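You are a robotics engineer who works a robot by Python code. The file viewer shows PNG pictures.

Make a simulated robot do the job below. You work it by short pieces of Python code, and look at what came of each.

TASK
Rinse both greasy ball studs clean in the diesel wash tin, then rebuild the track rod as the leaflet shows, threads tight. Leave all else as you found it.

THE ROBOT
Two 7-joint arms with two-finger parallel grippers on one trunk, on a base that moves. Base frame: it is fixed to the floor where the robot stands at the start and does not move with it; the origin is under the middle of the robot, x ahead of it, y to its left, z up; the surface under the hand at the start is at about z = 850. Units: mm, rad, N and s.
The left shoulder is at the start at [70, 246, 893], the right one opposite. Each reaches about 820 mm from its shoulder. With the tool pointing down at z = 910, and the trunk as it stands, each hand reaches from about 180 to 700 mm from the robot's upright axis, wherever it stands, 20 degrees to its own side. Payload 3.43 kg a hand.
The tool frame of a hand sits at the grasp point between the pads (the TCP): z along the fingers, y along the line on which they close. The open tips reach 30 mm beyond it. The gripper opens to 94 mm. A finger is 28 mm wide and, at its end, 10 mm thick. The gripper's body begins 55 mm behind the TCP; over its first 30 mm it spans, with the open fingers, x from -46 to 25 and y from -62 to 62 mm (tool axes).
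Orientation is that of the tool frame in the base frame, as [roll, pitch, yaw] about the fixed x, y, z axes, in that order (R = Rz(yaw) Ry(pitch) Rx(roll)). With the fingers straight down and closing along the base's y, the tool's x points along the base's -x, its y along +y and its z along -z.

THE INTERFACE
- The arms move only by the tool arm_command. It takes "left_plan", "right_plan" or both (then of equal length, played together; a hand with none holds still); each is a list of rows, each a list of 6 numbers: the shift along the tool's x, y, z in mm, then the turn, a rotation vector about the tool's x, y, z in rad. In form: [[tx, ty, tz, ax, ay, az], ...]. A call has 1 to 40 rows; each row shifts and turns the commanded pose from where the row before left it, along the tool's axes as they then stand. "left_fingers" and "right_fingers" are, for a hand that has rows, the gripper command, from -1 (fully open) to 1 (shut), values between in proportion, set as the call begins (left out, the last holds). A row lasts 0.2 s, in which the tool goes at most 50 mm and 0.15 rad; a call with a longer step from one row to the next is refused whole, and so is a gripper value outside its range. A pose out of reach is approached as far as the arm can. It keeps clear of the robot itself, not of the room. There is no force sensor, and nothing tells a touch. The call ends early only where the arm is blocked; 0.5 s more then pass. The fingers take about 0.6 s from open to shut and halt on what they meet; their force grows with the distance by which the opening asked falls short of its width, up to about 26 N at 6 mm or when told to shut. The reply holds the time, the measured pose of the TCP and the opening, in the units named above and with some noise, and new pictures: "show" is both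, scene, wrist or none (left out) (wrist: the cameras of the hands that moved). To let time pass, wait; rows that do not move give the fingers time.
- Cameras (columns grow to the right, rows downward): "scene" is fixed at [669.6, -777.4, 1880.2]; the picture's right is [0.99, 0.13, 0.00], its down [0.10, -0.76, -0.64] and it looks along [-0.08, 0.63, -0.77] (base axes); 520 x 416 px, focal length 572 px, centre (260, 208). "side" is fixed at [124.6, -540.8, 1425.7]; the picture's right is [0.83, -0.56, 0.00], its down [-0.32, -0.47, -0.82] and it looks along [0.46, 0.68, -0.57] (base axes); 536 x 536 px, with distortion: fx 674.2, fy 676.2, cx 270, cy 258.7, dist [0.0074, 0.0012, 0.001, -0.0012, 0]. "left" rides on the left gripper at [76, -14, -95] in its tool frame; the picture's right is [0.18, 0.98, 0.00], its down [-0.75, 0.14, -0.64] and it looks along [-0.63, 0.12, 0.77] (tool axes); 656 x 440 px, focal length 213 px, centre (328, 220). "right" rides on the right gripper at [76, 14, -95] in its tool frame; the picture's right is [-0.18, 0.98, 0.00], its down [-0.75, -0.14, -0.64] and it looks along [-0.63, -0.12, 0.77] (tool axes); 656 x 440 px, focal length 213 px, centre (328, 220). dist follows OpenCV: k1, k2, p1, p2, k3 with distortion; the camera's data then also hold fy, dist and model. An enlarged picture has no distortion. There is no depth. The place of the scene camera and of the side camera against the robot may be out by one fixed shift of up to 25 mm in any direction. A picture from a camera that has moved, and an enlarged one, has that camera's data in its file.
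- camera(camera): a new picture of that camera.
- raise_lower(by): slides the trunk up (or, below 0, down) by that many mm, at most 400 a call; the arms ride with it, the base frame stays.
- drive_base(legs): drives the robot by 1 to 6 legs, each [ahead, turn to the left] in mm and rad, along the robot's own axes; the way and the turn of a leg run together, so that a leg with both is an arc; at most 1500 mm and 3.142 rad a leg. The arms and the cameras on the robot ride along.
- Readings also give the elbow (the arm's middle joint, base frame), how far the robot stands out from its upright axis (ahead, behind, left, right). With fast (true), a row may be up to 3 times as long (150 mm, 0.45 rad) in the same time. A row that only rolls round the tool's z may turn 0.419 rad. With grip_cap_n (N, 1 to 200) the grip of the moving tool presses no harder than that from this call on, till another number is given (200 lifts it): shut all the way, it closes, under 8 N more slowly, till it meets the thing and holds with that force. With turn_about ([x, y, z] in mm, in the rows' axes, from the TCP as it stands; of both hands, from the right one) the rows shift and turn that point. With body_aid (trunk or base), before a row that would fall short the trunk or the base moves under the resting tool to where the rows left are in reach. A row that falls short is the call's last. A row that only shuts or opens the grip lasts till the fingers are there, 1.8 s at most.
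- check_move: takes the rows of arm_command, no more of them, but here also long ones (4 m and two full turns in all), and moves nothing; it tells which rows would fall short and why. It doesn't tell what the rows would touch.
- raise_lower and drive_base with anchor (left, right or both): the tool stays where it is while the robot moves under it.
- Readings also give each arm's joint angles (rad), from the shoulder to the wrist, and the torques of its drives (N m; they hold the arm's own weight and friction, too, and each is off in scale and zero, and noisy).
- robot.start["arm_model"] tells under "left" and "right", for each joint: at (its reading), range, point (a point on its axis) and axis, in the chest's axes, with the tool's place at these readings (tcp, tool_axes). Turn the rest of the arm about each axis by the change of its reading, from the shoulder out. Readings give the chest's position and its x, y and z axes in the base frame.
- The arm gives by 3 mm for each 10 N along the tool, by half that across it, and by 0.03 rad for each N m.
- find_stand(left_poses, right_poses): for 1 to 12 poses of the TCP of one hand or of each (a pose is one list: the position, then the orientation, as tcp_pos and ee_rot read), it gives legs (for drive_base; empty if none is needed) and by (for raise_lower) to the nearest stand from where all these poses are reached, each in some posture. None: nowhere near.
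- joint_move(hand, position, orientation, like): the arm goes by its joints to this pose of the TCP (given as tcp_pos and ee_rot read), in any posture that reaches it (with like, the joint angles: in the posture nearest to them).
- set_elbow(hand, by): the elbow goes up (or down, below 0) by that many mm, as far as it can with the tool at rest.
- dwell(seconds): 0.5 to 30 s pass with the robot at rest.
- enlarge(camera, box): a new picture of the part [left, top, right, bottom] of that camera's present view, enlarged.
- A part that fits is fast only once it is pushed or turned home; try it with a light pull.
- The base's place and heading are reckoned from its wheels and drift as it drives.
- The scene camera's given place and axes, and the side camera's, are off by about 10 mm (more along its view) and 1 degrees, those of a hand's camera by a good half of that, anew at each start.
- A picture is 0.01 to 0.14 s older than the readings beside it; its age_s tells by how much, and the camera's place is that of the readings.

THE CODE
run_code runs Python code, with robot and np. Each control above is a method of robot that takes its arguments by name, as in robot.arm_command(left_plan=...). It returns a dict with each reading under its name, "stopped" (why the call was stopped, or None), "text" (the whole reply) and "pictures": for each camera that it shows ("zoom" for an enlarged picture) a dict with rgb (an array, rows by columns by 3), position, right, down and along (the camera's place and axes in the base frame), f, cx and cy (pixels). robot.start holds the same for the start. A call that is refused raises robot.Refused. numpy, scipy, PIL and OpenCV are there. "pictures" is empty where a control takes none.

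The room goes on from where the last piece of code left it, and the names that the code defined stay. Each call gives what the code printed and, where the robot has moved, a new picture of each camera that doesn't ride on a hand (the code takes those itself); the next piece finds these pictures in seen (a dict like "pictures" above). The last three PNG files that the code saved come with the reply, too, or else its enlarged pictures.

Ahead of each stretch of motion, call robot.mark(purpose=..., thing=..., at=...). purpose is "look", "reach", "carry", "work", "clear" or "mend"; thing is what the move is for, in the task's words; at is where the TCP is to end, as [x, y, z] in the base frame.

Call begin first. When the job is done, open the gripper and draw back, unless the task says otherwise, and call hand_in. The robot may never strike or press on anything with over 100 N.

Request:
begin()

```text
The code runs in /workdir/runs/start0.
t: 0.0
left_tcp_pos: [417.4, 413.4, 1092.7]
left_ee_rot: [-3.141, -0.002, 3.139]
left_opening: 93.9
left_joint angles: [2.96, -0.058, -0.62, 1.208, 0.988, -2.285, 0.264]
left_joint torques: [9.13, -4.52, -1.17, -7.21, -0.09, -0.16, 0.01]
left_elbow: [145.7, 247.0, 1174.2]
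right_tcp_pos: [353.2, -60.9, 1085.5]
right_ee_rot: [3.14, 0.002, 3.14]
right_opening: 93.9
right_joint angles: [2.756, 0.361, 1.232, 1.429, 1.724, 2.398, -3.005]
right_joint torques: [10.3, 2.18, 3.74, -6.05, 0.03, 0.06, -0.07]
right_elbow: [183.7, -320.2, 1149.1]
trunk travel left (down, up): [-473.0, 367.0]
robot x, y, heading: [-3.3, -1.8, -0.001]
stands out: [466.0, 272.0, 476.0, 398.0]
chest position: [-0.4, 0.5, 891.4]
chest axes: [[1.0, 0.0, -0.0001], [0.0, 1.0, -0.0001], [0.0001, 0.0001, 1.0]]
at 0 s; pictures: scene, side
```

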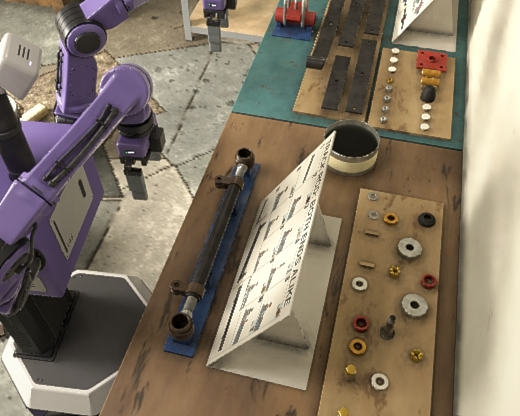

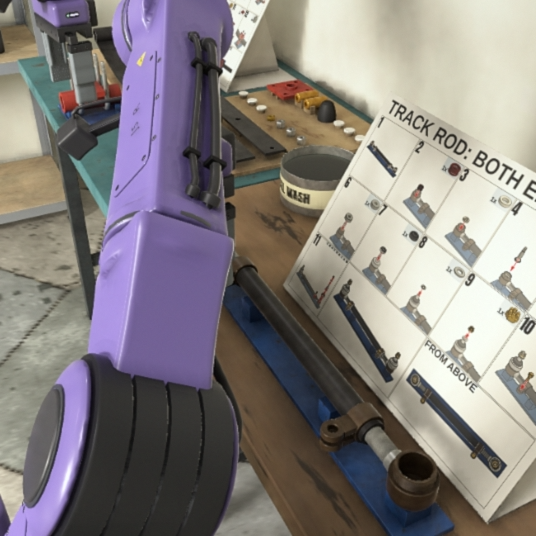

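```python
import numpy as np
from PIL import Image
print(robot.start.keys())
print(robot.start['arm_model'])
def save(p,name):
    Image.fromarray(p['rgb']).save(name)
r=robot.enlarge(camera='side',box=[280,80,536,336]); save(r['pictures']['zoom'],'a.png'); print(r['text'])
r=robot.enlarge(camera='side',box=[280,280,536,536]); save(r['pictures']['zoom'],'b.png')
r=robot.enlarge(camera='scene',box=[300,180,480,416]); save(r['pictures']['zoom'],'c.png')
```

```text
dict_keys(['stopped', 'text', 't', 'left_tcp_pos', 'left_ee_rot', 'left_opening', 'left_joint angles', 'left_joint torques', 'left_elbow', 'right_tcp_pos', 'right_ee_rot', 'right_opening', 'right_joint angles', 'right_joint torques', 'right_elbow', 'trunk travel left (down, up)', 'robot x, y, heading', 'stands out', 'chest position', 'chest axes', 'pictures', 'arm_model'])
{'left': {'at': [2.96008, -0.05794, -0.61994, 1.20847, 0.98786, -2.28516, 0.2632], 'range': [[-1.15192, 2.96706], [-0.40143, 2.56563], [-2.56563, 2.56563], [0.03491, 2.51327], [-2.86234, 2.86234], [-2.86234, 2.86234], [-3.00197, 3.00197]], 'point': [[69.9, 177.0, 0.1], [69.9, 246.2, 0.1], [85.5, 241.2, 85.4], [146.0, 246.6, 281.0], [230.1, 294.8, 335.3], [416.1, 413.5, 390.3], [416.2, 413.5, 335.3]], 'axis': [[0.0, -1.0, -0.0001], [-0.9836, 0.0, 0.1804], [-0.1801, 0.058, -0.9819], [-0.563, 0.8125, 0.1512], [-0.8181, -0.5219, -0.2417], [-0.2257, -0.8361, 0.5], [-0.0007, -0.0001, 1.0]], 'slides': [False, False, False, False, False, False, False], 'tcp': [416.2, 413.5, 200.3], 'tool_axes': [[-1.0, 0.0001, -0.0007], [0.0001, 1.0, 0.0001], [0.0007, 0.0001, -1.0]]}, 'right': {'at': [2.75605, 0.36093, 1.23203, 1.42873, 1.72473, 2.39791, -3.00493], 'range': [[-1.15192, 2.96706], [-0.40143, 2.56563], [-2.56563, 2.56563], [0.03491, 2.51327], [-2.86234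, 2.86234], [-2.86234, 2.86234], [-3.00197, 3.00197]], 'point': [[69.9, -177.1, 0.1], [69.9, -246.3, 0.1], [100.5, -277.0, 75.4], [184.6, -322.4, 256.5], [244.3, -248.4, 313.8], [353.2, -61.1, 383.1], [353.3, -60.9, 328.1]], 'axis': [[0.0, -1.0, -0.0001], [0.9266, 0.0, -0.376], [0.3518, -0.3532, 0.8669], [-0.8298, 0.3109, 0.4634], [0.4786, 0.8235, 0.3046], [-0.1163, 0.8593, -0.4982], [0.0017, 0.0026, -1.0]], 'slides': [False, False, False, False, False, False, False], 'tcp': [353.5, -60.6, 193.1], 'tool_axes': [[-1.0, 0.001, -0.0017], [0.001, 1.0, 0.0026], [0.0017, 0.0026, -1.0]]}}
2.09 times; it has an f, cx and cy of its own
at 0 s; pictures: a.png, b.png, c.png
```

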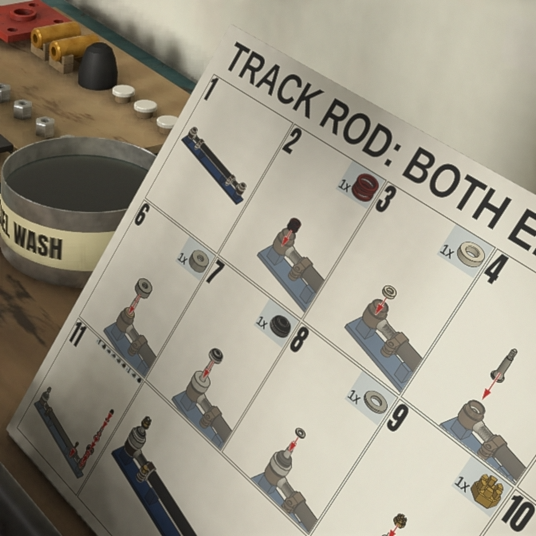

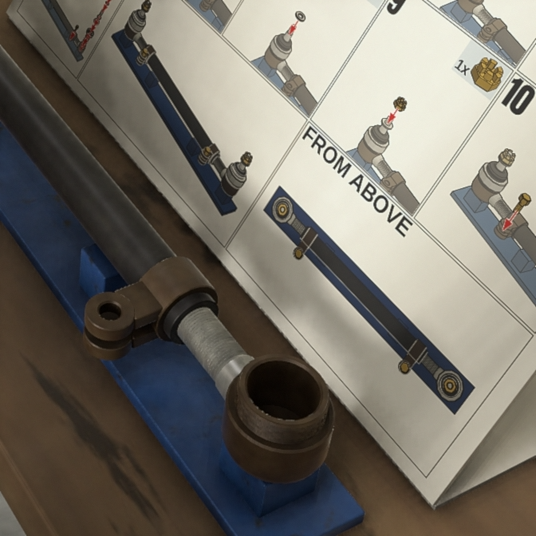

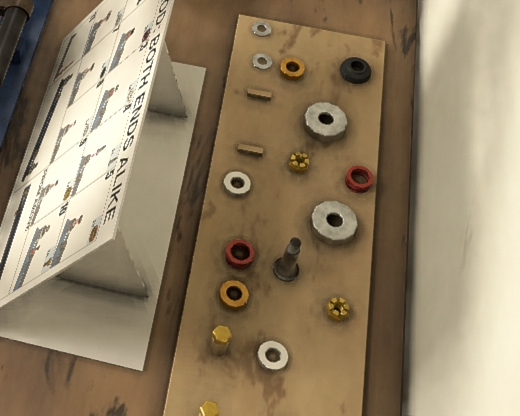

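```python
r=robot.camera(camera='left'); save(r['pictures']['left'],'a.png'); print(r['text'])
print({k:v for k,v in r['pictures']['left'].items() if k!='rgb'})
r=robot.camera(camera='right'); save(r['pictures']['right'],'b.png');print({k:v for k,v in r['pictures']['right'].items() if k!='rgb'})
r=robot.enlarge(camera='scene',box=[190,120,370,400]); save(r['pictures']['zoom'],'c.png')
for c in ['scene','side']: print({k:v for k,v in robot.start['pictures'][c].items() if k!='rgb'})
```

```text
taken
{'position': array([ 340.6,  399.2, 1187.8]), 'right': array([-1.840e-01,  9.829e-01, -5.000e-04]), 'down': array([0.7534, 0.1414, 0.6422]), 'along': array([ 0.6313,  0.1178, -0.7665]), 'f': 213.3, 'cx': 328.0, 'cy': 220.0, 'age_s': 0.04}
{'position': array([ 277.3,  -47. , 1179.2]), 'right': array([0.1859, 0.9826, 0.0019]), 'down': array([ 0.7528, -0.1436,  0.6424]), 'along': array([ 0.6315, -0.1181, -0.7664]), 'f': 213.3, 'cx': 328.0, 'cy': 220.0, 'age_s': 0.038}
{'position': array([ 669.6, -777.4, 1880.2]), 'right': array([0.9921, 0.1257, 0.    ]), 'down': array([ 0.0969, -0.7644, -0.6374]), 'along': array([-0.0801,  0.6324, -0.7705]), 'f': 571.5, 'cx': 260.0, 'cy': 208.0, 'age_s': 0.02}
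{'position': array([ 124.6, -540.8, 1425.7]), 'right': array([ 0.827 , -0.5622,  0.    ]), 'down': array([-0.3208, -0.472 , -0.8212]), 'along': array([ 0.4616,  0.6791, -0.5707]), 'f': 674.2, 'cx': 270.0, 'cy': 258.7, 'fy': 676.2, 'dist': array([ 0.0074,  0.0012,  0.001 , -0.0012,  0.    ]), 'model': 'radial', 'age_s': 0.027}
at 0 s; pictures: a.png, b.png, c.png
```

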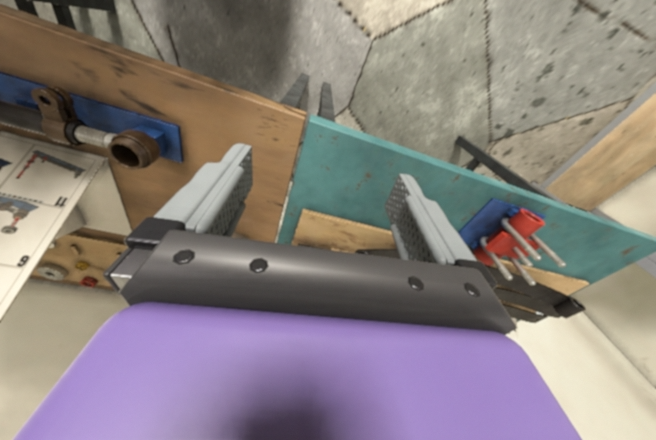

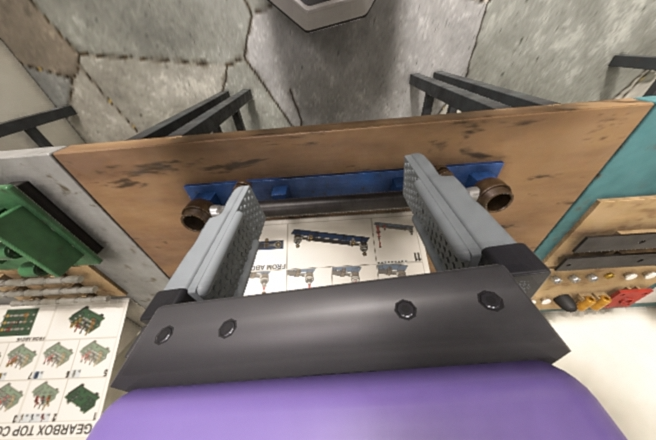

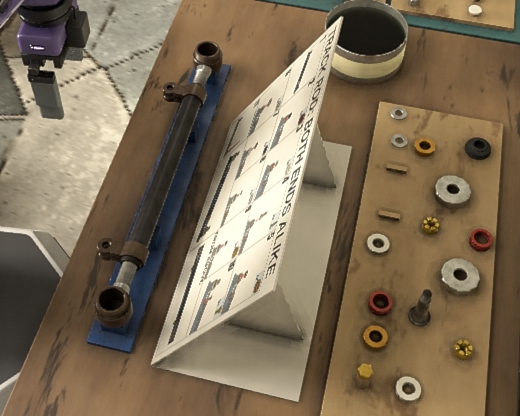

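```python
def zoom(cam,box,name=None):
    r=robot.enlarge(camera=cam,box=box); p=r['pictures']['zoom']
    if name: save(p,name)
    return p
p=zoom('side',[395,140,485,230],'a.png'); print(p['rgb'].shape, {k:v for k,v in p.items() if k!='rgb'})
p=zoom('side',[446,165,536,255],'b.png')
p=zoom('side',[446,225,536,315],'c.png')
```

```text
(536, 536, 3) {'position': array([ 124.6, -540.8, 1425.7]), 'right': array([ 0.827 , -0.5622,  0.    ]), 'down': array([-0.3208, -0.472 , -0.8212]), 'along': array([ 0.4616,  0.6791, -0.5707]), 'f': 4013.9, 'cx': -744.8, 'cy': 705.6, 'age_s': 0.027}
at 0 s; pictures: a.png, b.png, c.png
```

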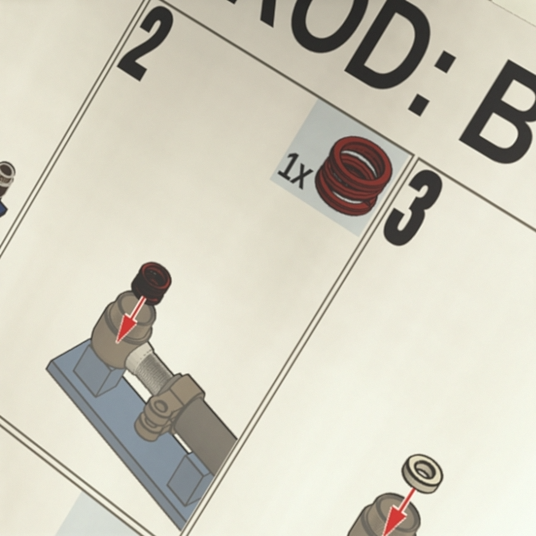

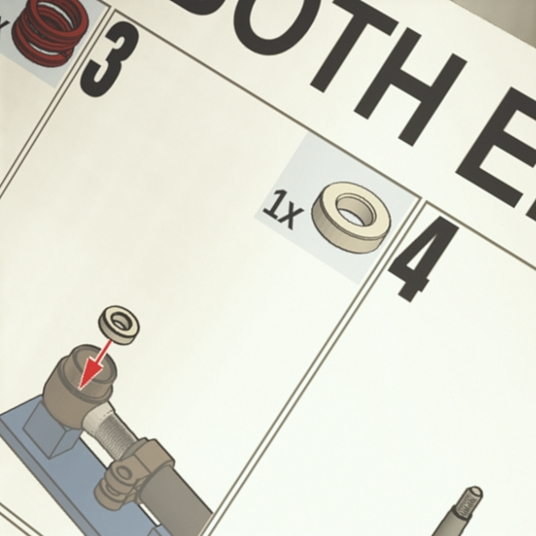

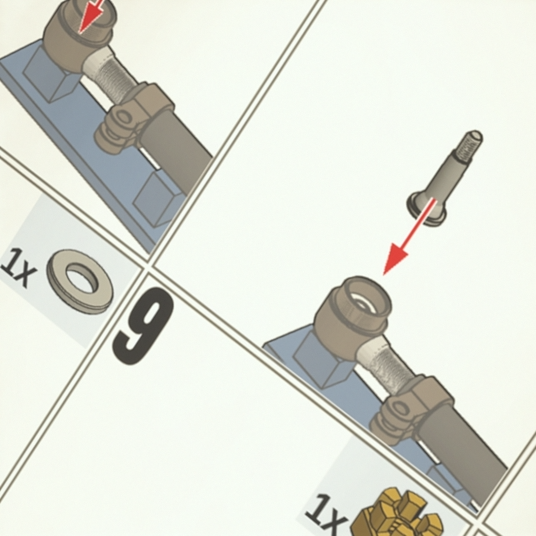

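```python
p=zoom('side',[315,175,405,265],'a.png')
p=zoom('side',[355,215,445,305],'b.png')
p=zoom('side',[400,255,490,345],'c.png')
```

```text
at 0 s; pictures: a.png, b.png, c.png
```

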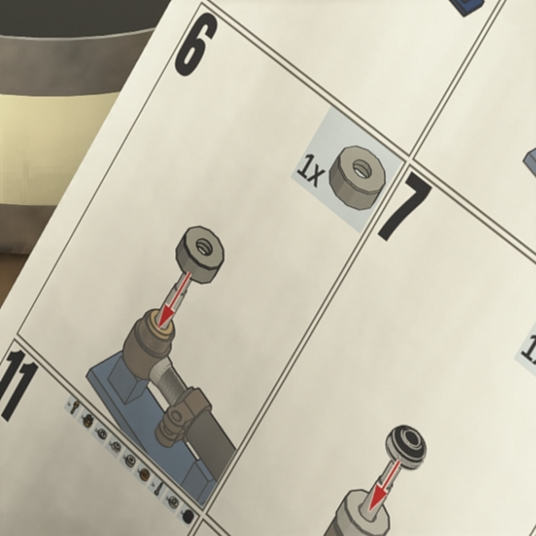

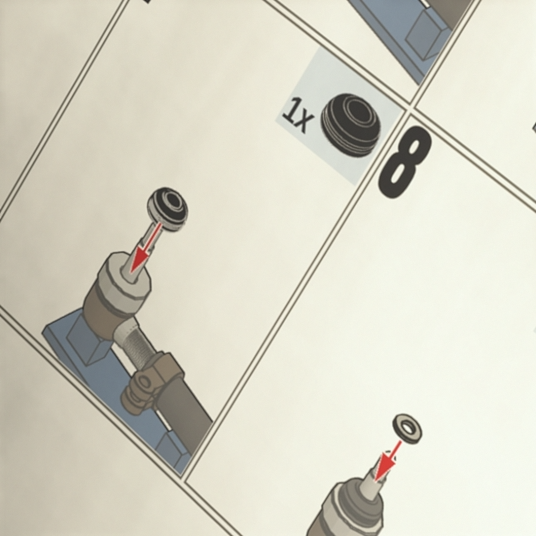

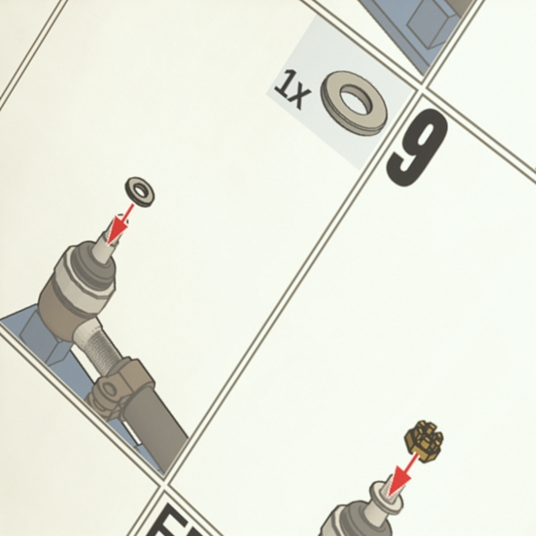

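```python
p=zoom('side',[446,300,536,420],'a.png')
p=zoom('side',[280,225,370,315],'b.png')
p=zoom('side',[315,270,415,390],'c.png')
```

```text
at 0 s; pictures: a.png, b.png, c.png
```

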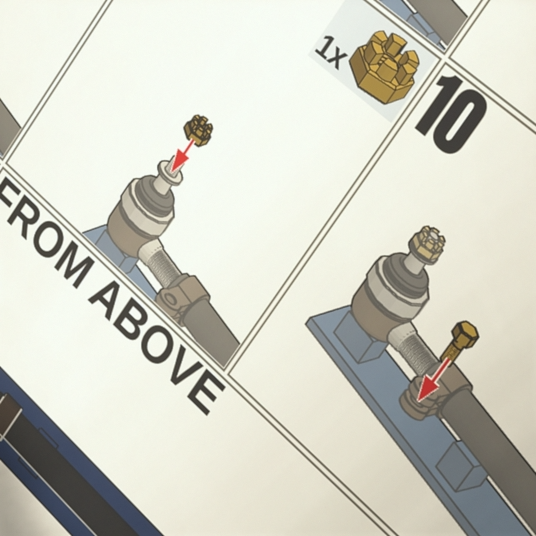

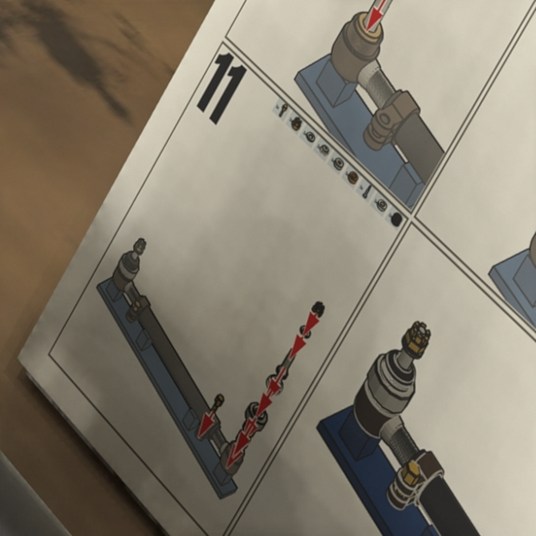

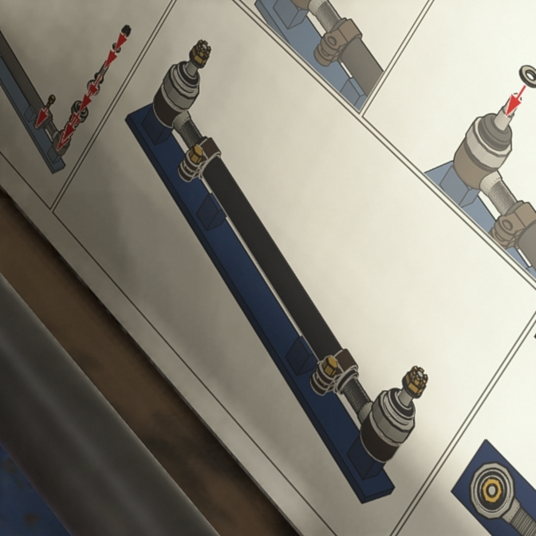

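```python
p=zoom('scene',[352,180,452,260],'a.png')
p=zoom('scene',[340,250,450,338],'b.png')
p=zoom('scene',[325,326,438,416],'c.png')
```

```text
at 0 s; pictures: a.png, b.png, c.png
```

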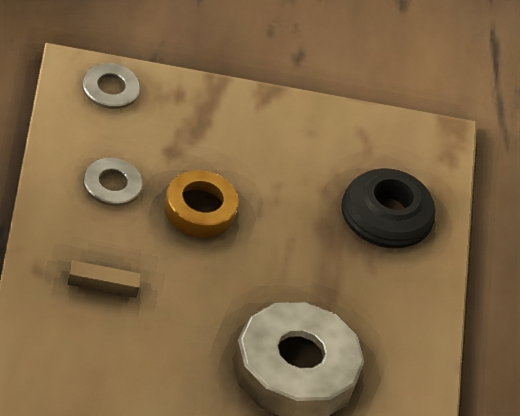

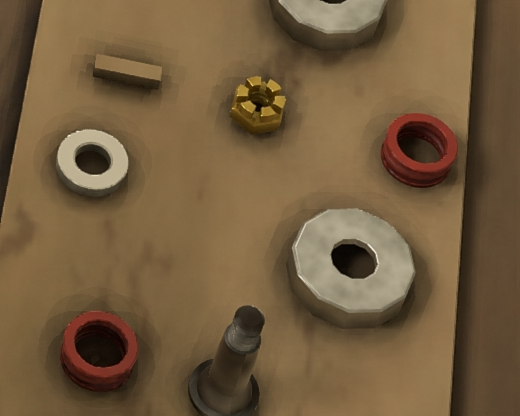

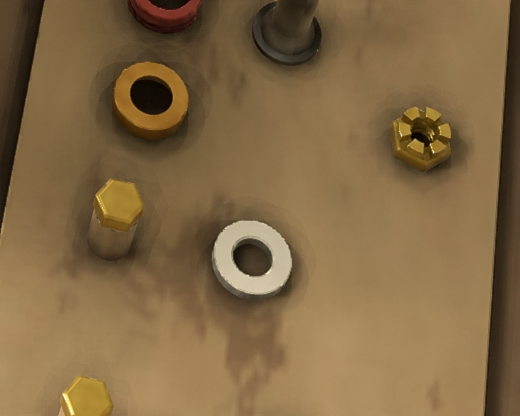

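```python
p=zoom('scene',[225,270,312,340],'a.png')
p=zoom('scene',[305,110,392,180],'b.png')
p=zoom('scene',[140,275,240,365],'c.png')
```

```text
at 0 s; pictures: a.png, b.png, c.png
```

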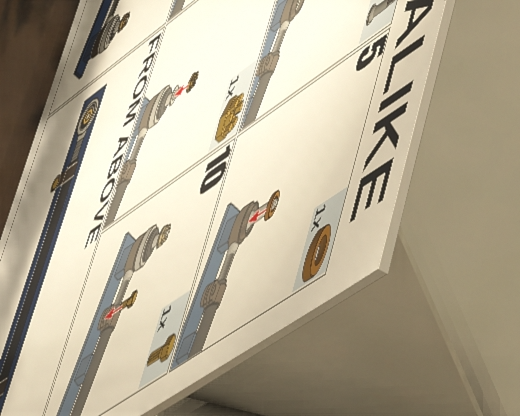

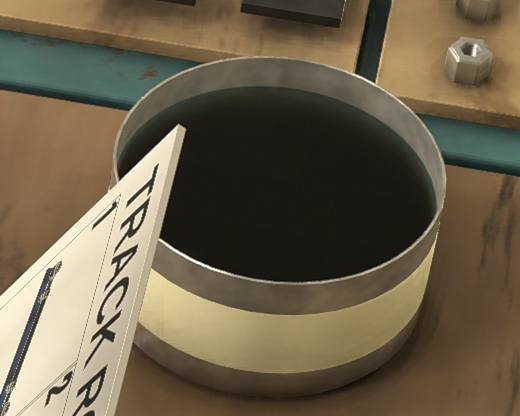

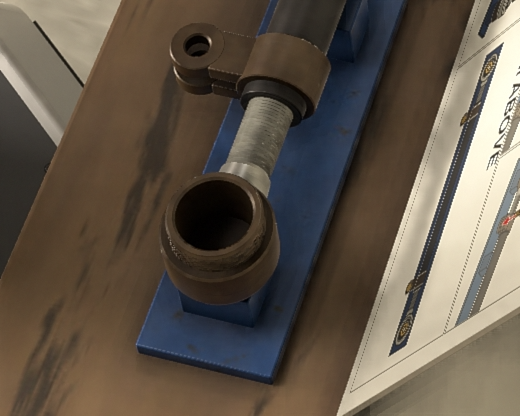

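```python
import cv2
def ray(p,u,v):
    if 'dist' in p and p.get('dist') is not None:
        K=np.array([[p['f'],0,p['cx']],[0,p.get('fy',p['f']),p['cy']],[0,0,1.]])
        x,y=cv2.undistortPoints(np.array([[[u,v]]],float),K,np.array(p['dist']))[0,0]
    else:
        x=(u-p['cx'])/p['f']; y=(v-p['cy'])/p['f']
    d=np.array(p['along'])+x*np.array(p['right'])+y*np.array(p['down'])
    return np.array(p['position'],float), d/np.linalg.norm(d)
def onz(p,u,v,z):
    o,d=ray(p,u,v); return o+d*(z-o[2])/d[2]
def proj(p,X):
    d=np.array(X,float)-np.array(p['position']); z=d@p['along']
    return np.array([p['cx']+p['f']*(d@p['right'])/z, p['cy']+p.get('fy',p['f'])*(d@p['down'])/z])
def tri(*rays):
    A=np.zeros((3,3));b=np.zeros(3)
    for o,d in rays:
        M=np.eye(3)-np.outer(d,d);A+=M;b+=M@o
    X=np.linalg.solve(A,b)
    return X,[round(float(np.linalg.norm(np.cross(X-o,d))),1) for o,d in rays]
np.set_printoptions(precision=1,suppress=True)
S=robot.start['pictures']['scene']; D=robot.start['pictures']['side']
for n,(u,v) in dict(w1=(373,196),w2=(374,215),or1=(391,218),boot=(427,219),cap1=(410,247),nut1=(395,271),wh1=(360,284),sp1=(429,281),cap2=(414,305),sp2=(361,323),stud=(387,333),or2=(358,346),nut2=(417,355),bolt1=(350,375),wh2=(380,381),bolt2=(343,415),blk1=(372,233),blk2=(367,265),b_c1=(361,188),b_c2=(443,203)).items():
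    print(n,onz(S,u,v,860))
print('sock R',tri(ray(S,180.5,321),ray(D,415,467)))
print('sock L',onz(S,245,154,910))
print('plate corner',tri(ray(S,192.5,356),ray(D,454,527)))
print('leaflet bottom near',tri(ray(S,207,365),ray(D,488,522)))
print('leaflet top far',tri(ray(S,335.2,131),ray(D,390,93)))
print('leaflet top near',onz(S,289.5,315.5,1060))
print('tin',onz(S,352,139,900),onz(S,352,160,850))
for uv in [(232,113),(462,150),(100,416),(452,416)]: print('table',onz(S,*uv,850))
```

```text
w1 [823.3 129.9 860. ]
w2 [825.6  72.1 860. ]
or1 [864.1  68.1 860. ]
boot [945.5  75.5 860. ]
cap1 [903.9  -8.8 860. ]
nut1 [869.7 -76.3 860. ]
wh1 [ 796.5 -118.1  860. ]
sp1 [939.8 -92.5 860. ]
cap2 [ 906.1 -154.5  860. ]
sp2 [ 799.8 -208.9  860. ]
stud [ 850.7 -224.5  860. ]
or2 [ 794.8 -259.4  860. ]
nut2 [ 906.9 -263.9  860. ]
bolt1 [ 781.  -320.1  860. ]
wh2 [ 836.4 -324.8  860. ]
bolt2 [ 770.5 -396.6  860. ]
blk1 [821.1  19.5 860. ]
blk2 [810.6 -68.3 860. ]
b_c1 [794.8 151.7 860. ]
b_c2 [985.3 128.7 860. ]
sock R (array([ 457. , -284.4,  921. ]), [2.8, 2.8])
sock L [512.1 180.6 910. ]
plate corner (array([ 481.3, -322.1,  857. ]), [3.3, 3.3])
leaflet bottom near (array([ 512.1, -336.4,  856.9]), [3.3, 3.3])
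leaflet top far (array([ 712.8,   58.3, 1112.6]), [5.2, 5.2])
leaflet top near [ 659.8 -321.3 1060. ]
tin [765.6 275.4 900. ] [772.3 252.6 850. ]
table [445.1 390.4 850. ]
table [1050.2  323.7  850. ]
table [ 338.1 -449.6  850. ]
table [ 966. -370.  850.]
at 0 s; pictures: none, as the robot has not moved
```

```python
p=zoom('scene',[0,0,260,208],'a.png')
p=zoom('scene',[0,190,282,416],'b.png')
p=zoom('side',[0,0,268,268],'c.png')
```

```text
at 0 s; pictures: a.png, b.png, c.png
```

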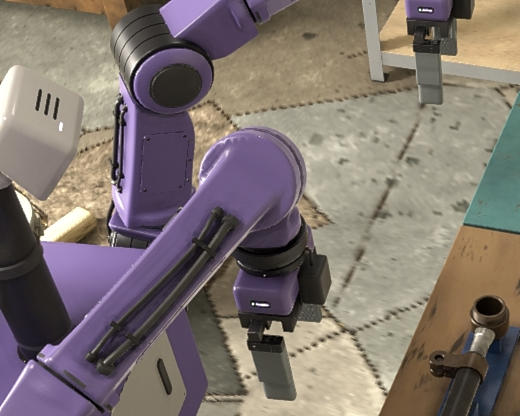

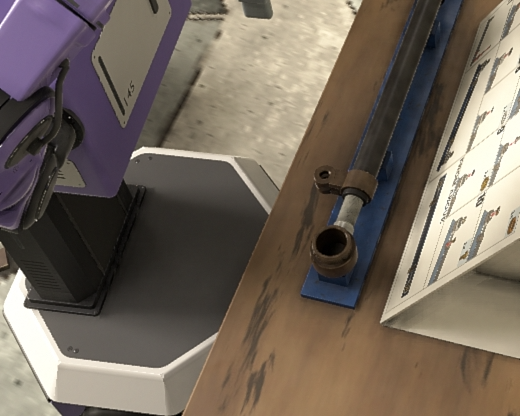

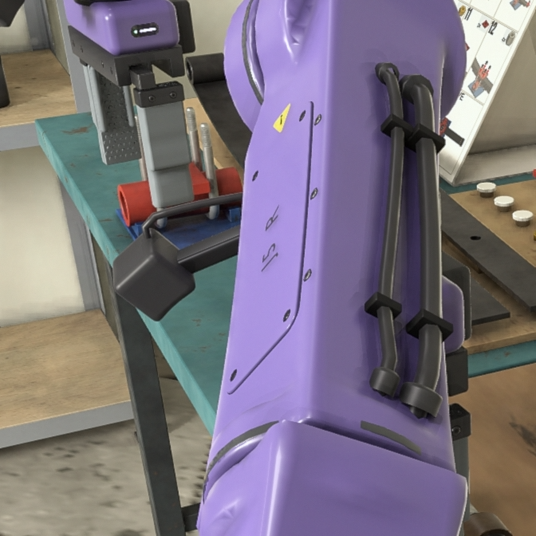

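```python
p=zoom('right',[0,0,328,220],'a.png')
p=zoom('right',[328,0,656,220],'b.png')
p=zoom('left',[0,60,328,320],'c.png')
```

```text
at 0 s; pictures: a.png, b.png, c.png
```

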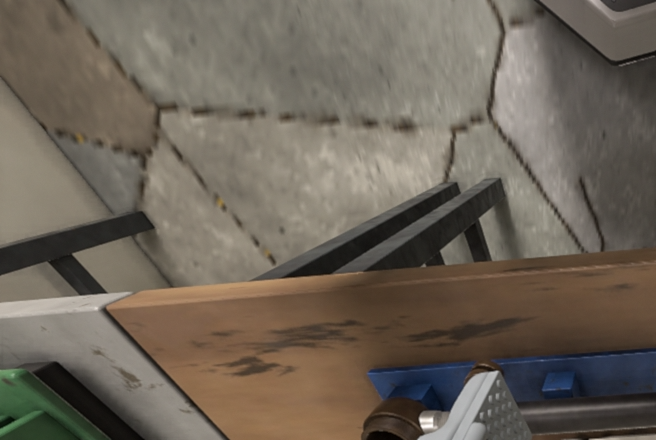

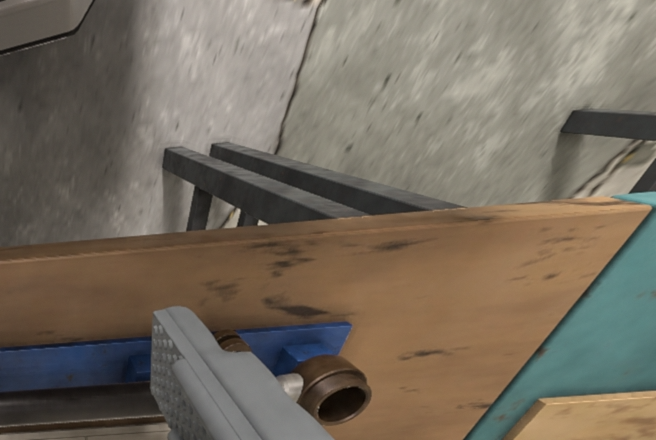

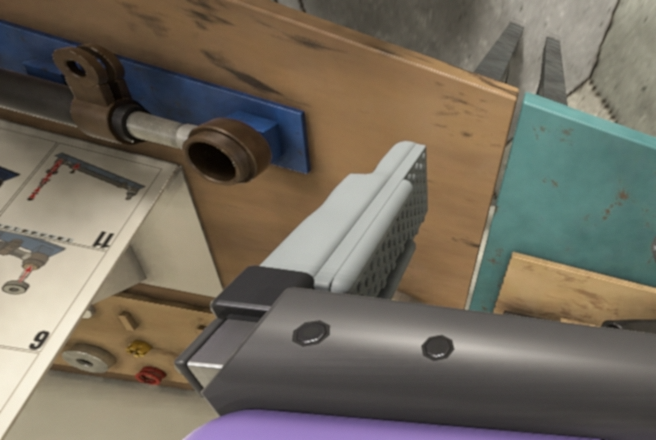

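```python
R0=robot.camera(camera='right')['pictures']['right']; L0=robot.camera(camera='left')['pictures']['left']
for n,uv in dict(legR=(246,89),legR2=(224,91),legL=(414,74),legL2=(437,71)).items(): print(n,onz(R0,*uv,0))
print('legL',onz(L0,326,83,0),onz(L0,304,74,0))
for n,uv in dict(tR=(53,153),tL=(652,103),tRf=(65,146)).items(): print(n,onz(R0,*uv,850))
print('tL',onz(L0,309,116,850))
for z in [150,200,250,300]:
    print(z,[onz(S,u/1.844,190+v/1.844,z) for u,v in [(133,153),(230,160),(165,372),(62,358),(22,280),(5,310),(160,405),(50,398),(250,160)]])
    print('  ',[onz(R0,*uv,z) for uv in [(308,31),(368,14)]])
# trunk corners, assume y=-ish
def ony(p,u,v,y):
    o,d=ray(p,u,v); return o+d*(y-o[1])/d[1]
for y in [-100,-130,-160]:
    print(y,[ony(S,u/1.844,190+v/1.844,y) for u,v in [(115,197),(55,190)]], ony(S,190/1.844,190+5/1.844,-y), ony(S,140/1.844,190+152/1.844,-y))
# sockets
print('sockL',tri(ray(S,245,154.5),ray(L0,(208/2),60+161/2*1.0) ,ray(R0,328+343/2,403/2)))
```

```text
legR [ 376.5 -460.8    0. ]
legR2 [ 364.6 -567.7    0. ]
legL [464.3 321.2  -0. ]
legL2 [472.2 423.4   0. ]
legL [490.8 417.1   0. ] [474.9 311.    0. ]
tR [ 330.  -501.4  850. ]
tL [425.1 381.7 850. ]
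tRf [ 324.1 -471.9  850. ]
tL [428.3 387.1 850. ]
150 [array([-141.6,  257.4,  150. ]), array([ 50.3, 265.5, 150. ]), array([  57.7, -158.1,  150. ]), array([-123.5, -156.5,  150. ]), array([-248.5,  -27.2,  150. ]), array([-255.1,  -85.6,  150. ]), array([  67.1, -213.2,  150. ]), array([-117.4, -224.8,  150. ]), array([ 88.7, 270.4, 150. ])]
   [array([ 236.5, -110.9,  150. ]), array([232.3, 105.1, 150. ])]
200 [array([-118.2,  227.5,  200. ]), array([ 68.2, 235.4, 200. ]), array([  75.4, -176. ,  200. ]), array([-100.5, -174.4,  200. ]), array([-221.9,  -48.9,  200. ]), array([-228.4, -105.6,  200. ]), array([  84.5, -229.5,  200. ]), array([ -94.7, -240.8,  200. ]), array([105.5, 240.1, 200. ])]
   [array([ 238.5, -107.8,  200. ]), array([234.4,  97.7, 200. ])]
250 [array([-94.7, 197.6, 250. ]), array([ 86. , 205.2, 250. ]), array([  93.1, -193.9,  250. ]), array([ -77.6, -192.4,  250. ]), array([-195.4,  -70.5,  250. ]), array([-201.7, -125.6,  250. ]), array([ 101.9, -245.8,  250. ]), array([ -71.9, -256.7,  250. ]), array([122.3, 209.8, 250. ])]
   [array([ 240.5, -104.7,  250. ]), array([236.6,  90.3, 250. ])]
300 [array([-71.3, 167.7, 300. ]), array([103.9, 175.1, 300. ]), array([ 110.8, -211.8,  300. ]), array([ -54.7, -210.3,  300. ]), array([-168.9,  -92.2,  300. ]), array([-175. , -145.6,  300. ]), array([ 119.3, -262.1,  300. ]), array([ -49.2, -272.7,  300. ]), array([139.1, 179.6, 300. ])]
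   [array([ 242.4, -101.6,  300. ]), array([238.8,  82.9, 300. ])]
-100 [array([  81.5, -100. ,  627.2]), array([  -3.8, -100. ,  627.8])] [165.6 100.  811.1] [ -4.8 100.  418.8]
-130 [array([ 107.6, -130. ,  682.7]), array([  26. , -130. ,  683.2])] [148.4 130.  774.5] [-27.9 130.  368.8]
-160 [array([ 133.6, -160. ,  738.2]), array([  55.9, -160. ,  738.7])] [131.1 160.  737.9] [-50.9 160.  318.9]
sockL (array([497. , 156.5, 929.2]), [18.7, 17.5, 5.0])
at 0 s; pictures: none, as the robot has not moved
```

```python
from scipy.spatial.transform import Rotation as Rot
AM=robot.start['arm_model']
def rotm(a,t):
    a=np.array(a,float);a/=np.linalg.norm(a);K=np.array([[0,-a[2],a[1]],[a[2],0,-a[0]],[-a[1],a[0],0]])
    return np.eye(3)+np.sin(t)*K+(1-np.cos(t))*K@K
def fk(h,q):
    m=AM[h];R=np.eye(3);t=np.zeros(3);P=[];A=[]
    for i in range(7):
        p=np.array(m['point'][i]);a=np.array(m['axis'][i])
        P.append(R@p+t);A.append(R@a)
        Ri=rotm(a,q[i]-m['at'][i]);t=R@(p-Ri@p)+t;R=R@Ri
    return R@np.array(m['tcp'])+t,R@np.array(m['tool_axes']).T,np.array(P),np.array(A)
np.set_printoptions(precision=2,suppress=True)
for h in ['left','right']:
    p,R,P,A=fk(h,np.zeros(7)); print(h,p);print(R);print(np.c_[P,A])
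    print(fk(h,robot.start[h+'_joint angles'])[0]+robot.start['chest position'],robot.start[h+'_tcp_pos'])
p=zoom('scene',[100,90,200,210],'a.png')
p=zoom('side',[0,0,134,170],'b.png')
p=zoom('scene',[0,20,180,200],'c.png')
print([m for m in dir(robot) if not m.startswith('_')])
```

```text
left [  69.97  246.3  -813.87]
[[-1.  0.  0.]
 [ 0.  1.  0.]
 [-0.  0. -1.]]
[[  69.9   177.      0.1     0.     -1.     -0.  ]
 [  69.9   246.2     0.11    1.      0.      0.  ]
 [  69.95  246.25  -86.75   -0.     -0.      1.  ]
 [  40.28  246.18 -289.4     0.      1.      0.  ]
 [  69.93  246.22 -396.47   -0.     -0.      1.  ]
 [  70.    246.25 -623.87   -0.     -0.87    0.5 ]
 [  70.06  246.28 -678.87   -0.     -0.      1.  ]]
[ 415.89  413.98 1091.83] [417.4, 413.4, 1092.7]
right [  69.91 -246.21 -813.85]
[[-1.  0.  0.]
 [-0.  1.  0.]
 [-0.  0. -1.]]
[[  69.9  -177.1     0.1     0.     -1.     -0.  ]
 [  69.9  -246.3     0.09   -1.     -0.     -0.  ]
 [  69.87 -246.3   -86.8     0.      0.     -1.  ]
 [  40.23 -246.25 -289.41   -0.      1.      0.  ]
 [  69.93 -246.21 -396.38    0.      0.     -1.  ]
 [  69.95 -246.14 -623.85    0.     -0.87   -0.5 ]
 [  69.94 -246.18 -678.85    0.      0.     -1.  ]]
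[ 353.18  -60.19 1084.42] [353.2, -60.9, 1085.5]
['Refused', 'start']
at 0 s; pictures: a.png, b.png, c.png
```

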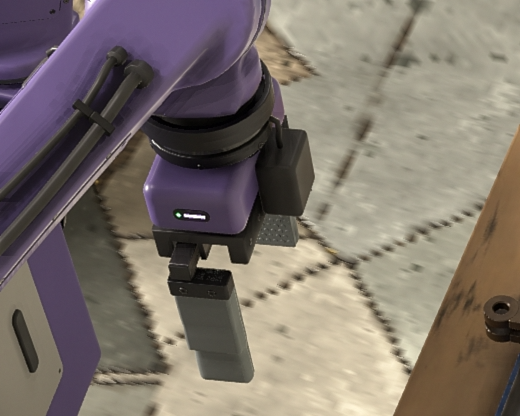

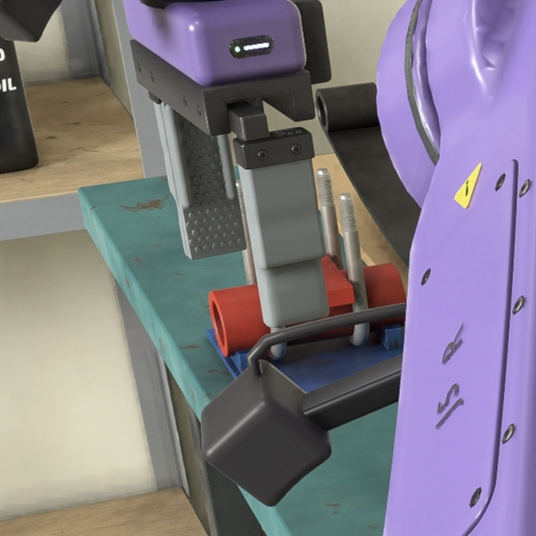

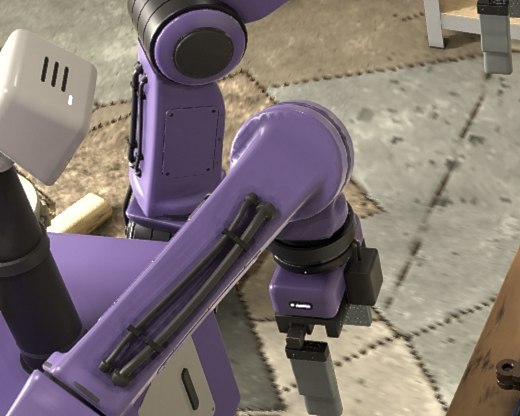

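```python
print(onz(S,289.4,315.5,1112), onz(S,335.2,131,1112))
print('base plate', onz(S,341.5,218,853), onz(S,306,388.5,853), onz(S,207,365,853))
print('clampR',tri(ray(S,140+197/5.2*1.0,275+45/5.2),ray(D,280+109/2.094,280+312/2.094)))
LU=289.5; OFF=29.7; LF=334.45; LT=190.0
def wrap(a): return (a+np.pi)%(2*np.pi)-np.pi
Q0={h:fk(h,np.zeros(7)) for h in ['left','right']}
def ik_all(h,p,R,psi):
    """p,R in chest frame. psi swivel (0 = elbow up). returns list of q"""
    sg=1 if h=='left' else -1
    Sh=np.array([69.9,246.25*sg,0.1]); W=p-R[:,2]*LT; v=W-Sh; d=np.linalg.norm(v)
    a=np.hypot(LU,OFF); b=np.hypot(LF,OFF)
    c=(a*a+b*b-d*d)/(2*a*b)
    if abs(c)>1: return []
    inner=np.arccos(c); off=np.arctan2(OFF,LU)+np.arctan2(OFF,LF)
    return None
# numeric IK with swivel constraint
def jac(h,q):
    p,R,P,A=fk(h,q)
    J=np.vstack([np.cross(A,p-P).T,A.T]); return p,R,P,A,J
for q4 in [0.035,0.5,1,2,2.513]:
    q=np.zeros(7);q[3]=q4;p,R,P,A=fk('left',q);print(q4,P[5],np.linalg.norm(P[5]-P[1]))
```

```text
[ 660.25 -350.26 1112.  ] [ 711.55   66.33 1112.  ]
base plate [752.49  59.64 853.  ] [ 701.69 -353.45  853.  ] [ 511.56 -331.21  853.  ]
clampR (array([ 431.1 , -196.57,  905.9 ]), [3.4, 3.4])
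0.035 [  58.27  246.25 -624.71] 624.9309216272798
0.5 [ -94.    246.26 -597.18] 619.3676414689533
1 [-225.12  246.25 -495.12] 576.4479299446522
2 [-276.22  246.2  -177.23] 388.911150995848
2.513 [-180.43  246.17  -36.33] 252.96862887964772
at 0 s; pictures: none, as the robot has not moved
```

```python
AX={h:np.round(Q0[h][3],3) for h in Q0}
for h in AX: AX[h][5]=[0,-np.sqrt(3)/2,0.5 if h=='left' else -0.5]
for h in AX: AX[h][np.abs(AX[h])<0.01]=0
RNG=np.array(AM['left']['range'])
RT0=np.diag([-1.,1,-1])
def ik(h,p,R,psi,margin=0.0):
    sg=1 if h=='left' else -1; A=AX[h]
    Sh=np.array([69.9,246.25*sg,0.1]); W=p-R[:,2]*LT; v=W-Sh; d=np.linalg.norm(v)
    a=np.hypot(LU,OFF); b=np.hypot(LF,OFF)
    c=(a*a+b*b-d*d)/(2*a*b)
    if abs(c)>1: return []
    q4=np.pi-np.arccos(c)+np.arctan2(OFF,LU)+np.arctan2(OFF,LF)
    if not RNG[3,0]+margin<q4<RNG[3,1]-margin: return []
    e0=np.array([-OFF,0,-LU]); R4=rotm(A[3],q4); w0=e0+R4@np.array([OFF,0,-LF])
    n0=w0/np.linalg.norm(w0); u0=e0-n0*(e0@n0); u0/=np.linalg.norm(u0)
    n=v/d; up=np.array([0,0,1.])-n*n[2]; up/=np.linalg.norm(up)
    u=rotm(n,-sg*psi)@up     # psi>0: elbow outward
    Rs=np.c_[n,u,np.cross(n,u)]@np.c_[n0,u0,np.cross(n0,u0)].T
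    out=[]
    t=Rs@np.array([0,0,-1.])  # upper arm dir
    s2=sg*t[1]
    for q2 in (np.arcsin(np.clip(s2,-1,1)),np.pi-np.arcsin(np.clip(s2,-1,1))):
        c2=np.cos(q2)
        if abs(c2)<1e-6: continue
        q1=np.arctan2(t[0]/c2,-t[2]/c2)
        M=(rotm(A[0],q1)@rotm(A[1],q2)).T@Rs
        q3=np.arctan2(M[1,0],M[0,0])*A[2][2]
        Rw=(Rs@R4).T@R@RT0.T
        c6=(Rw[2,2]-0.25)/0.75
        if abs(c6)>1: continue
        for q6 in (np.arccos(c6),-np.arccos(c6)):
            R6=rotm(A[5],q6); z6=R6[:,2]
            q5=wrap(np.arctan2(Rw[1,2],Rw[0,2])-np.arctan2(z6[1],z6[0]))*A[4][2]
            M=(rotm(A[4],q5)@R6).T@Rw
            q7=np.arctan2(M[1,0],M[0,0])*A[6][2]
            q=np.array([q1,q2,q3,q4,q5,q6,q7])
            if np.all(q[:6]>RNG[:6,0]+margin) and np.all(q[:6]<RNG[:6,1]-margin): out.append(q)
    return out
def swivel(h,q):
    sg=1 if h=='left' else -1
    p,R,P,A=fk(h,q); n=P[5]-P[1]; n/=np.linalg.norm(n); u=P[3]-P[1]; u-=n*(u@n); up=np.array([0,0,1.])-n*n[2]
    return -sg*np.arctan2(np.cross(up,u)@n,up@u)
for h in AM:
    q=np.array(AM[h]['at']);p,R,P,A=fk(h,q); ps=swivel(h,q); print(h,ps,q,ik(h,p,R,ps,-0.02))
```

```text
left -0.21745354666595776 [ 2.96 -0.06 -0.62  1.21  0.99 -2.29  0.26] [array([ 2.96, -0.06, -0.62,  1.21,  2.47,  2.28,  1.74]), array([ 2.96, -0.06, -0.62,  1.21,  0.99, -2.28,  0.26])]
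right 0.7752570059976573 [ 2.76  0.36  1.23  1.43  1.72  2.4  -3.  ] [array([ 2.76,  0.36,  1.23,  1.43,  1.73,  2.4 , -3.  ]), array([ 2.76,  0.36,  1.23,  1.43,  0.4 , -2.4 ,  1.95])]
at 0 s; pictures: none, as the robot has not moved
```

```python
TH=np.radians(-6.6); T0=np.array([377,-57,0.]); RTb=rotm([0,0,1],TH)
def b2t(X): return (np.array(X,float)-T0)@RTb
def t2b(X): return np.array(X,float)@RTb.T+T0
bias=np.array([15,3,0])
parts0={n:b2t(onz(S,u,v,865)-bias) for n,(u,v) in dict(w1=(373,196),w2=(374,215),or1=(391,218),boot1=(427,219),cap1=(410,247),nut1=(395,271),wh1=(360,284),sp1=(429,281),cap2=(414,305),sp2=(361,323),stud1=(387,333),or2=(358,346),nut2=(417,355),bolt1=(350,375),wh2=(380,381),bolt2=(343,415)).items()}
parts0['far']=np.array([540,-340,865.])
for k,v in parts0.items(): print(k,v)
print('tin',b2t(onz(S,352,139,905)-bias))
def d_leaf(X):
    X=np.atleast_2d(X); a=np.array([151,850.]); b=np.array([302,1112.]); ab=b-a
    P=X[:,[0,2]]; t=np.clip((P-a)@ab/(ab@ab),0,1); d2=np.linalg.norm(P-a-t[:,None]*ab,axis=1)
    dw=np.maximum(0,np.maximum(-264-X[:,1],X[:,1]-156))
    return np.hypot(d2,dw)
def wrist_ok(h,stand,W,psis=np.radians(np.arange(-60,101,10))):
    """stand=(u,w,head,zc). returns list (psi,clear,q4, tilt)"""
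    Rb=rotm([0,0,1],stand[2]); c=np.array([stand[0],stand[1],stand[3]])
    p=(np.array(W)-c)@Rb; out=[]
    for ps in psis:
        qs=ik(h,p,RT0,ps,0.05)
        if not qs: continue
        q=qs[0]; _,_,P,A=fk(h,q); Pw=P@Rb.T+c
        s=np.linspace(0,1,12)[:,None]
        fa=Pw[4]+(Pw[5]-Pw[4])*s; ua=Pw[1]+(Pw[3]-Pw[1])*s
        cl=min(d_leaf(fa).min()-48,d_leaf(ua).min()-60,d_leaf(Pw[3]).min()-75)
        out.append((round(np.degrees(ps)),round(cl),round(q[3],2),round(q[5],2)))
    return out
for stand in [(-150,0,0,1255),(-100,0,0,1255),(-150,0,0,1180),(-200,0,0,1255)]:
    print(stand)
    for h in ['left','right']:
        res={}
        for k,v in list(parts0.items())+[('sR',[88,-221,0]),('sL',[88,243,0]),('cR',[50,-135,0]),('cL',[50,160,0])]:
            z=890 if k in parts0 else 960
            o=wrist_ok(h,stand,[v[0],v[1],z])
            res[k]=max(o,key=lambda t:t[1])[:2] if o else None
        print(' ',h,res)
```

```text
w1 [407.02 227.71 865.  ]
w2 [415.91 170.91 865.  ]
or1 [454.44 171.37 865.  ]
boot1 [534.06 187.97 865.  ]
cap1 [502.56  99.83 865.  ]
nut1 [476.55  29.28 865.  ]
wh1 [408.93 -20.43 865.  ]
sp1 [547.69  21.24 865.  ]
cap2 [521.43 -43.87 865.  ]
sp2 [ 422.62 -109.87  865.  ]
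stud1 [ 474.73 -119.42  865.  ]
or2 [ 423.39 -160.33  865.  ]
nut2 [ 534.77 -151.99  865.  ]
bolt1 [ 416.7  -221.95  865.  ]
wh2 [ 472.05 -220.24  865.  ]
bolt2 [ 415.14 -298.72  865.  ]
far [ 540. -340.  865.]
tin [333.37 364.78 905.  ]
(-150, 0, 0, 1255)
  left {'w1': (80, 77), 'w2': (70, 44), 'or1': (60, 59), 'boot1': None, 'cap1': (0, 8), 'nut1': (10, 10), 'wh1': (20, 10), 'sp1': None, 'cap2': None, 'sp2': None, 'stud1': None, 'or2': None, 'nut2': None, 'bolt1': None, 'wh2': None, 'bolt2': None, 'far': None, 'sR': None, 'sL': None, 'cR': (60, 170), 'cL': None}
  right {'w1': None, 'w2': None, 'or1': None, 'boot1': None, 'cap1': None, 'nut1': None, 'wh1': (20, 15), 'sp1': None, 'cap2': None, 'sp2': (10, 27), 'stud1': (0, 39), 'or2': (10, 30), 'nut2': None, 'bolt1': (0, 28), 'wh2': (0, 46), 'bolt2': (60, 41), 'far': None, 'sR': None, 'sL': None, 'cR': None, 'cL': (80, 103)}
(-100, 0, 0, 1255)
  left {'w1': (80, 81), 'w2': (60, 53), 'or1': (60, 76), 'boot1': (50, 100), 'cap1': (10, 71), 'nut1': (20, 59), 'wh1': (30, 29), 'sp1': None, 'cap2': None, 'sp2': (60, 9), 'stud1': None, 'or2': None, 'nut2': None, 'bolt1': None, 'wh2': None, 'bolt2': None, 'far': None, 'sR': None, 'sL': None, 'cR': (80, 80), 'cL': None}
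  right {'w1': None, 'w2': None, 'or1': None, 'boot1': None, 'cap1': None, 'nut1': (30, 43), 'wh1': (30, 32), 'sp1': None, 'cap2': (10, 51), 'sp2': (20, 43), 'stud1': (10, 68), 'or2': (10, 44), 'nut2': (0, 72), 'bolt1': (0, 40), 'wh2': (0, 70), 'bolt2': (60, 51), 'far': (40, 85), 'sR': None, 'sL': None, 'cR': None, 'cL': (100, 25)}
(-150, 0, 0, 1180)
  left {'w1': (90, 79), 'w2': (90, 48), 'or1': (80, 63), 'boot1': (80, 42), 'cap1': (0, 18), 'nut1': (10, 13), 'wh1': (20, 5), 'sp1': None, 'cap2': None, 'sp2': None, 'stud1': None, 'or2': None, 'nut2': None, 'bolt1': None, 'wh2': None, 'bolt2': None, 'far': None, 'sR': None, 'sL': None, 'cR': (40, 189), 'cL': None}
  right {'w1': None, 'w2': None, 'or1': None, 'boot1': None, 'cap1': None, 'nut1': None, 'wh1': (20, 9), 'sp1': None, 'cap2': None, 'sp2': (20, 20), 'stud1': (10, 31), 'or2': (10, 21), 'nut2': None, 'bolt1': (0, 19), 'wh2': (0, 36), 'bolt2': (100, 45), 'far': None, 'sR': None, 'sL': None, 'cR': None, 'cL': (60, 142)}
(-200, 0, 0, 1255)
  left {'w1': (90, 70), 'w2': (70, 30), 'or1': (60, 28), 'boot1': None, 'cap1': None, 'nut1': None, 'wh1': (50, -33), 'sp1': None, 'cap2': None, 'sp2': None, 'stud1': None, 'or2': None, 'nut2': None, 'bolt1': None, 'wh2': None, 'bolt2': None, 'far': None, 'sR': None, 'sL': None, 'cR': (50, 189), 'cL': None}
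  right {'w1': None, 'w2': None, 'or1': None, 'boot1': None, 'cap1': None, 'nut1': None, 'wh1': (10, -9), 'sp1': None, 'cap2': None, 'sp2': (10, 6), 'stud1': None, 'or2': (0, 10), 'nut2': None, 'bolt1': (0, 10), 'wh2': None, 'bolt2': (70, 28), 'far': None, 'sR': None, 'sL': None, 'cR': None, 'cL': (60, 187)}
at 0 s; pictures: none, as the robot has not moved
```

```python
parts0['far']=np.array([540,-360,865.])
def evalstand(h,stand,names,extra):
    res={}
    for k,v,z in [(k,parts0[k],890) for k in names]+extra:
        o=wrist_ok(h,stand,[v[0],v[1],z])
        if not o: res[k]=None; continue
        b=max(o,key=lambda t:t[1]); good=[t[0] for t in o if t[1]>20]
        res[k]=(b[1],float(b[2]),(min(good),max(good)) if good else None)
    return res
for stand in [(-190,0,np.radians(45),1245),(-170,0,np.radians(45),1245),(-150,0,np.radians(35),1245),(-170,0,np.radians(55),1245)]:
    print(stand)
    r=evalstand('right',stand,['sp2','wh2','stud1','far','or2','cap2','w2','nut2','bolt2'],[('tin',[333,365],940),('sL',[88,243],955),('sLh',[88,243],1040),('cL',[50,160],950),('cLh',[50,160],1020),('top',[302,50],1200),('top2',[302,-100],1200),('top3',[302,150],1200)])
    for k,v in r.items(): print('   R',k,v)
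```

```text
(-190, 0, np.float64(0.7853981633974483), 1245)
   R sp2 (56, 1.86, (-60, 60))
   R wh2 (90, 1.6, (-60, 70))
   R stud1 (92, 1.64, (-60, 70))
   R far (93, 0.95, (-60, 100))
   R or2 (57, 1.85, (-60, 60))
   R cap2 (115, 1.37, (-60, 70))
   R w2 (50, 1.43, (-20, 70))
   R nut2 (120, 1.33, (-60, 70))
   R bolt2 (52, 1.73, (-60, 100))
   R tin (110, 0.92, (-10, 80))
   R sL (172, 2.02, (10, 80))
   R sLh (211, 2.07, (0, 90))
   R cL (184, 2.33, (10, 90))
   R cLh (219, 2.39, (0, 90))
   R top (159, 2.15, (80, 100))
   R top2 (221, 2.32, (80, 100))
   R top3 (230, 1.91, (30, 100))
(-170, 0, np.float64(0.7853981633974483), 1245)
   R sp2 (59, 1.94, (-60, 70))
   R wh2 (96, 1.69, (-60, 80))
   R stud1 (98, 1.72, (-60, 70))
   R far (112, 1.09, (-60, 100))
   R or2 (60, 1.93, (-60, 60))
   R cap2 (123, 1.47, (-60, 70))
   R w2 (56, 1.51, (-30, 80))
   R nut2 (130, 1.44, (-60, 80))
   R bolt2 (56, 1.81, (-60, 100))
   R tin (113, 1.01, (-10, 80))
   R sL (172, 2.03, (10, 80))
   R sLh (211, 2.08, (0, 90))
   R cL (184, 2.33, (10, 90))
   R cLh (219, 2.39, (0, 90))
   R top (155, 2.21, (80, 100))
   R top2 (212, 2.39, (80, 100))
   R top3 (219, 1.96, (40, 100))
(-150, 0, np.float64(0.6108652381980153), 1245)
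   R sp2 (59, 1.9, (-50, 70))
   R wh2 (95, 1.7, (-60, 90))
   R stud1 (96, 1.69, (-60, 80))
   R far (121, 1.16, (-60, 90))
   R or2 (59, 1.91, (-60, 60))
   R cap2 (120, 1.41, (-60, 70))
   R w2 (53, 1.37, (-20, 70))
   R nut2 (127, 1.42, (-60, 90))
   R bolt2 (54, 1.85, (-60, 100))
   R tin (73, 0.66, (20, 70))
   R sL (172, 1.88, (20, 80))
   R sLh (211, 1.93, (10, 90))
   R cL (184, 2.2, (20, 80))
   R cLh (219, 2.26, (0, 90))
   R top (220, 2.11, (50, 100))
   R top2 (135, 2.35, (100, 100))
   R top3 (226, 1.84, (10, 100))
(-170, 0, np.float64(0.9599310885968813), 1245)
   R sp2 (62, 2.0, (-60, 60))
   R wh2 (101, 1.72, (-60, 70))
   R stud1 (103, 1.8, (-60, 70))
   R far (110, 1.07, (-60, 100))
   R or2 (64, 1.97, (-60, 60))
   R cap2 (131, 1.59, (-60, 70))
   R w2 (61, 1.69, (-40, 80))
   R nut2 (137, 1.51, (-60, 80))
   R bolt2 (60, 1.79, (-60, 80))
   R tin (135, 1.31, (-20, 80))
   R sL (172, 2.18, (0, 90))
   R sLh (206, 2.24, (-10, 90))
   R cL None
   R cLh None
   R top (67, 2.33, (100, 100))
   R top2 (195, 2.44, (90, 100))
   R top3 (146, 2.12, (80, 100))
at 0 s; pictures: none, as the robot has not moved
```

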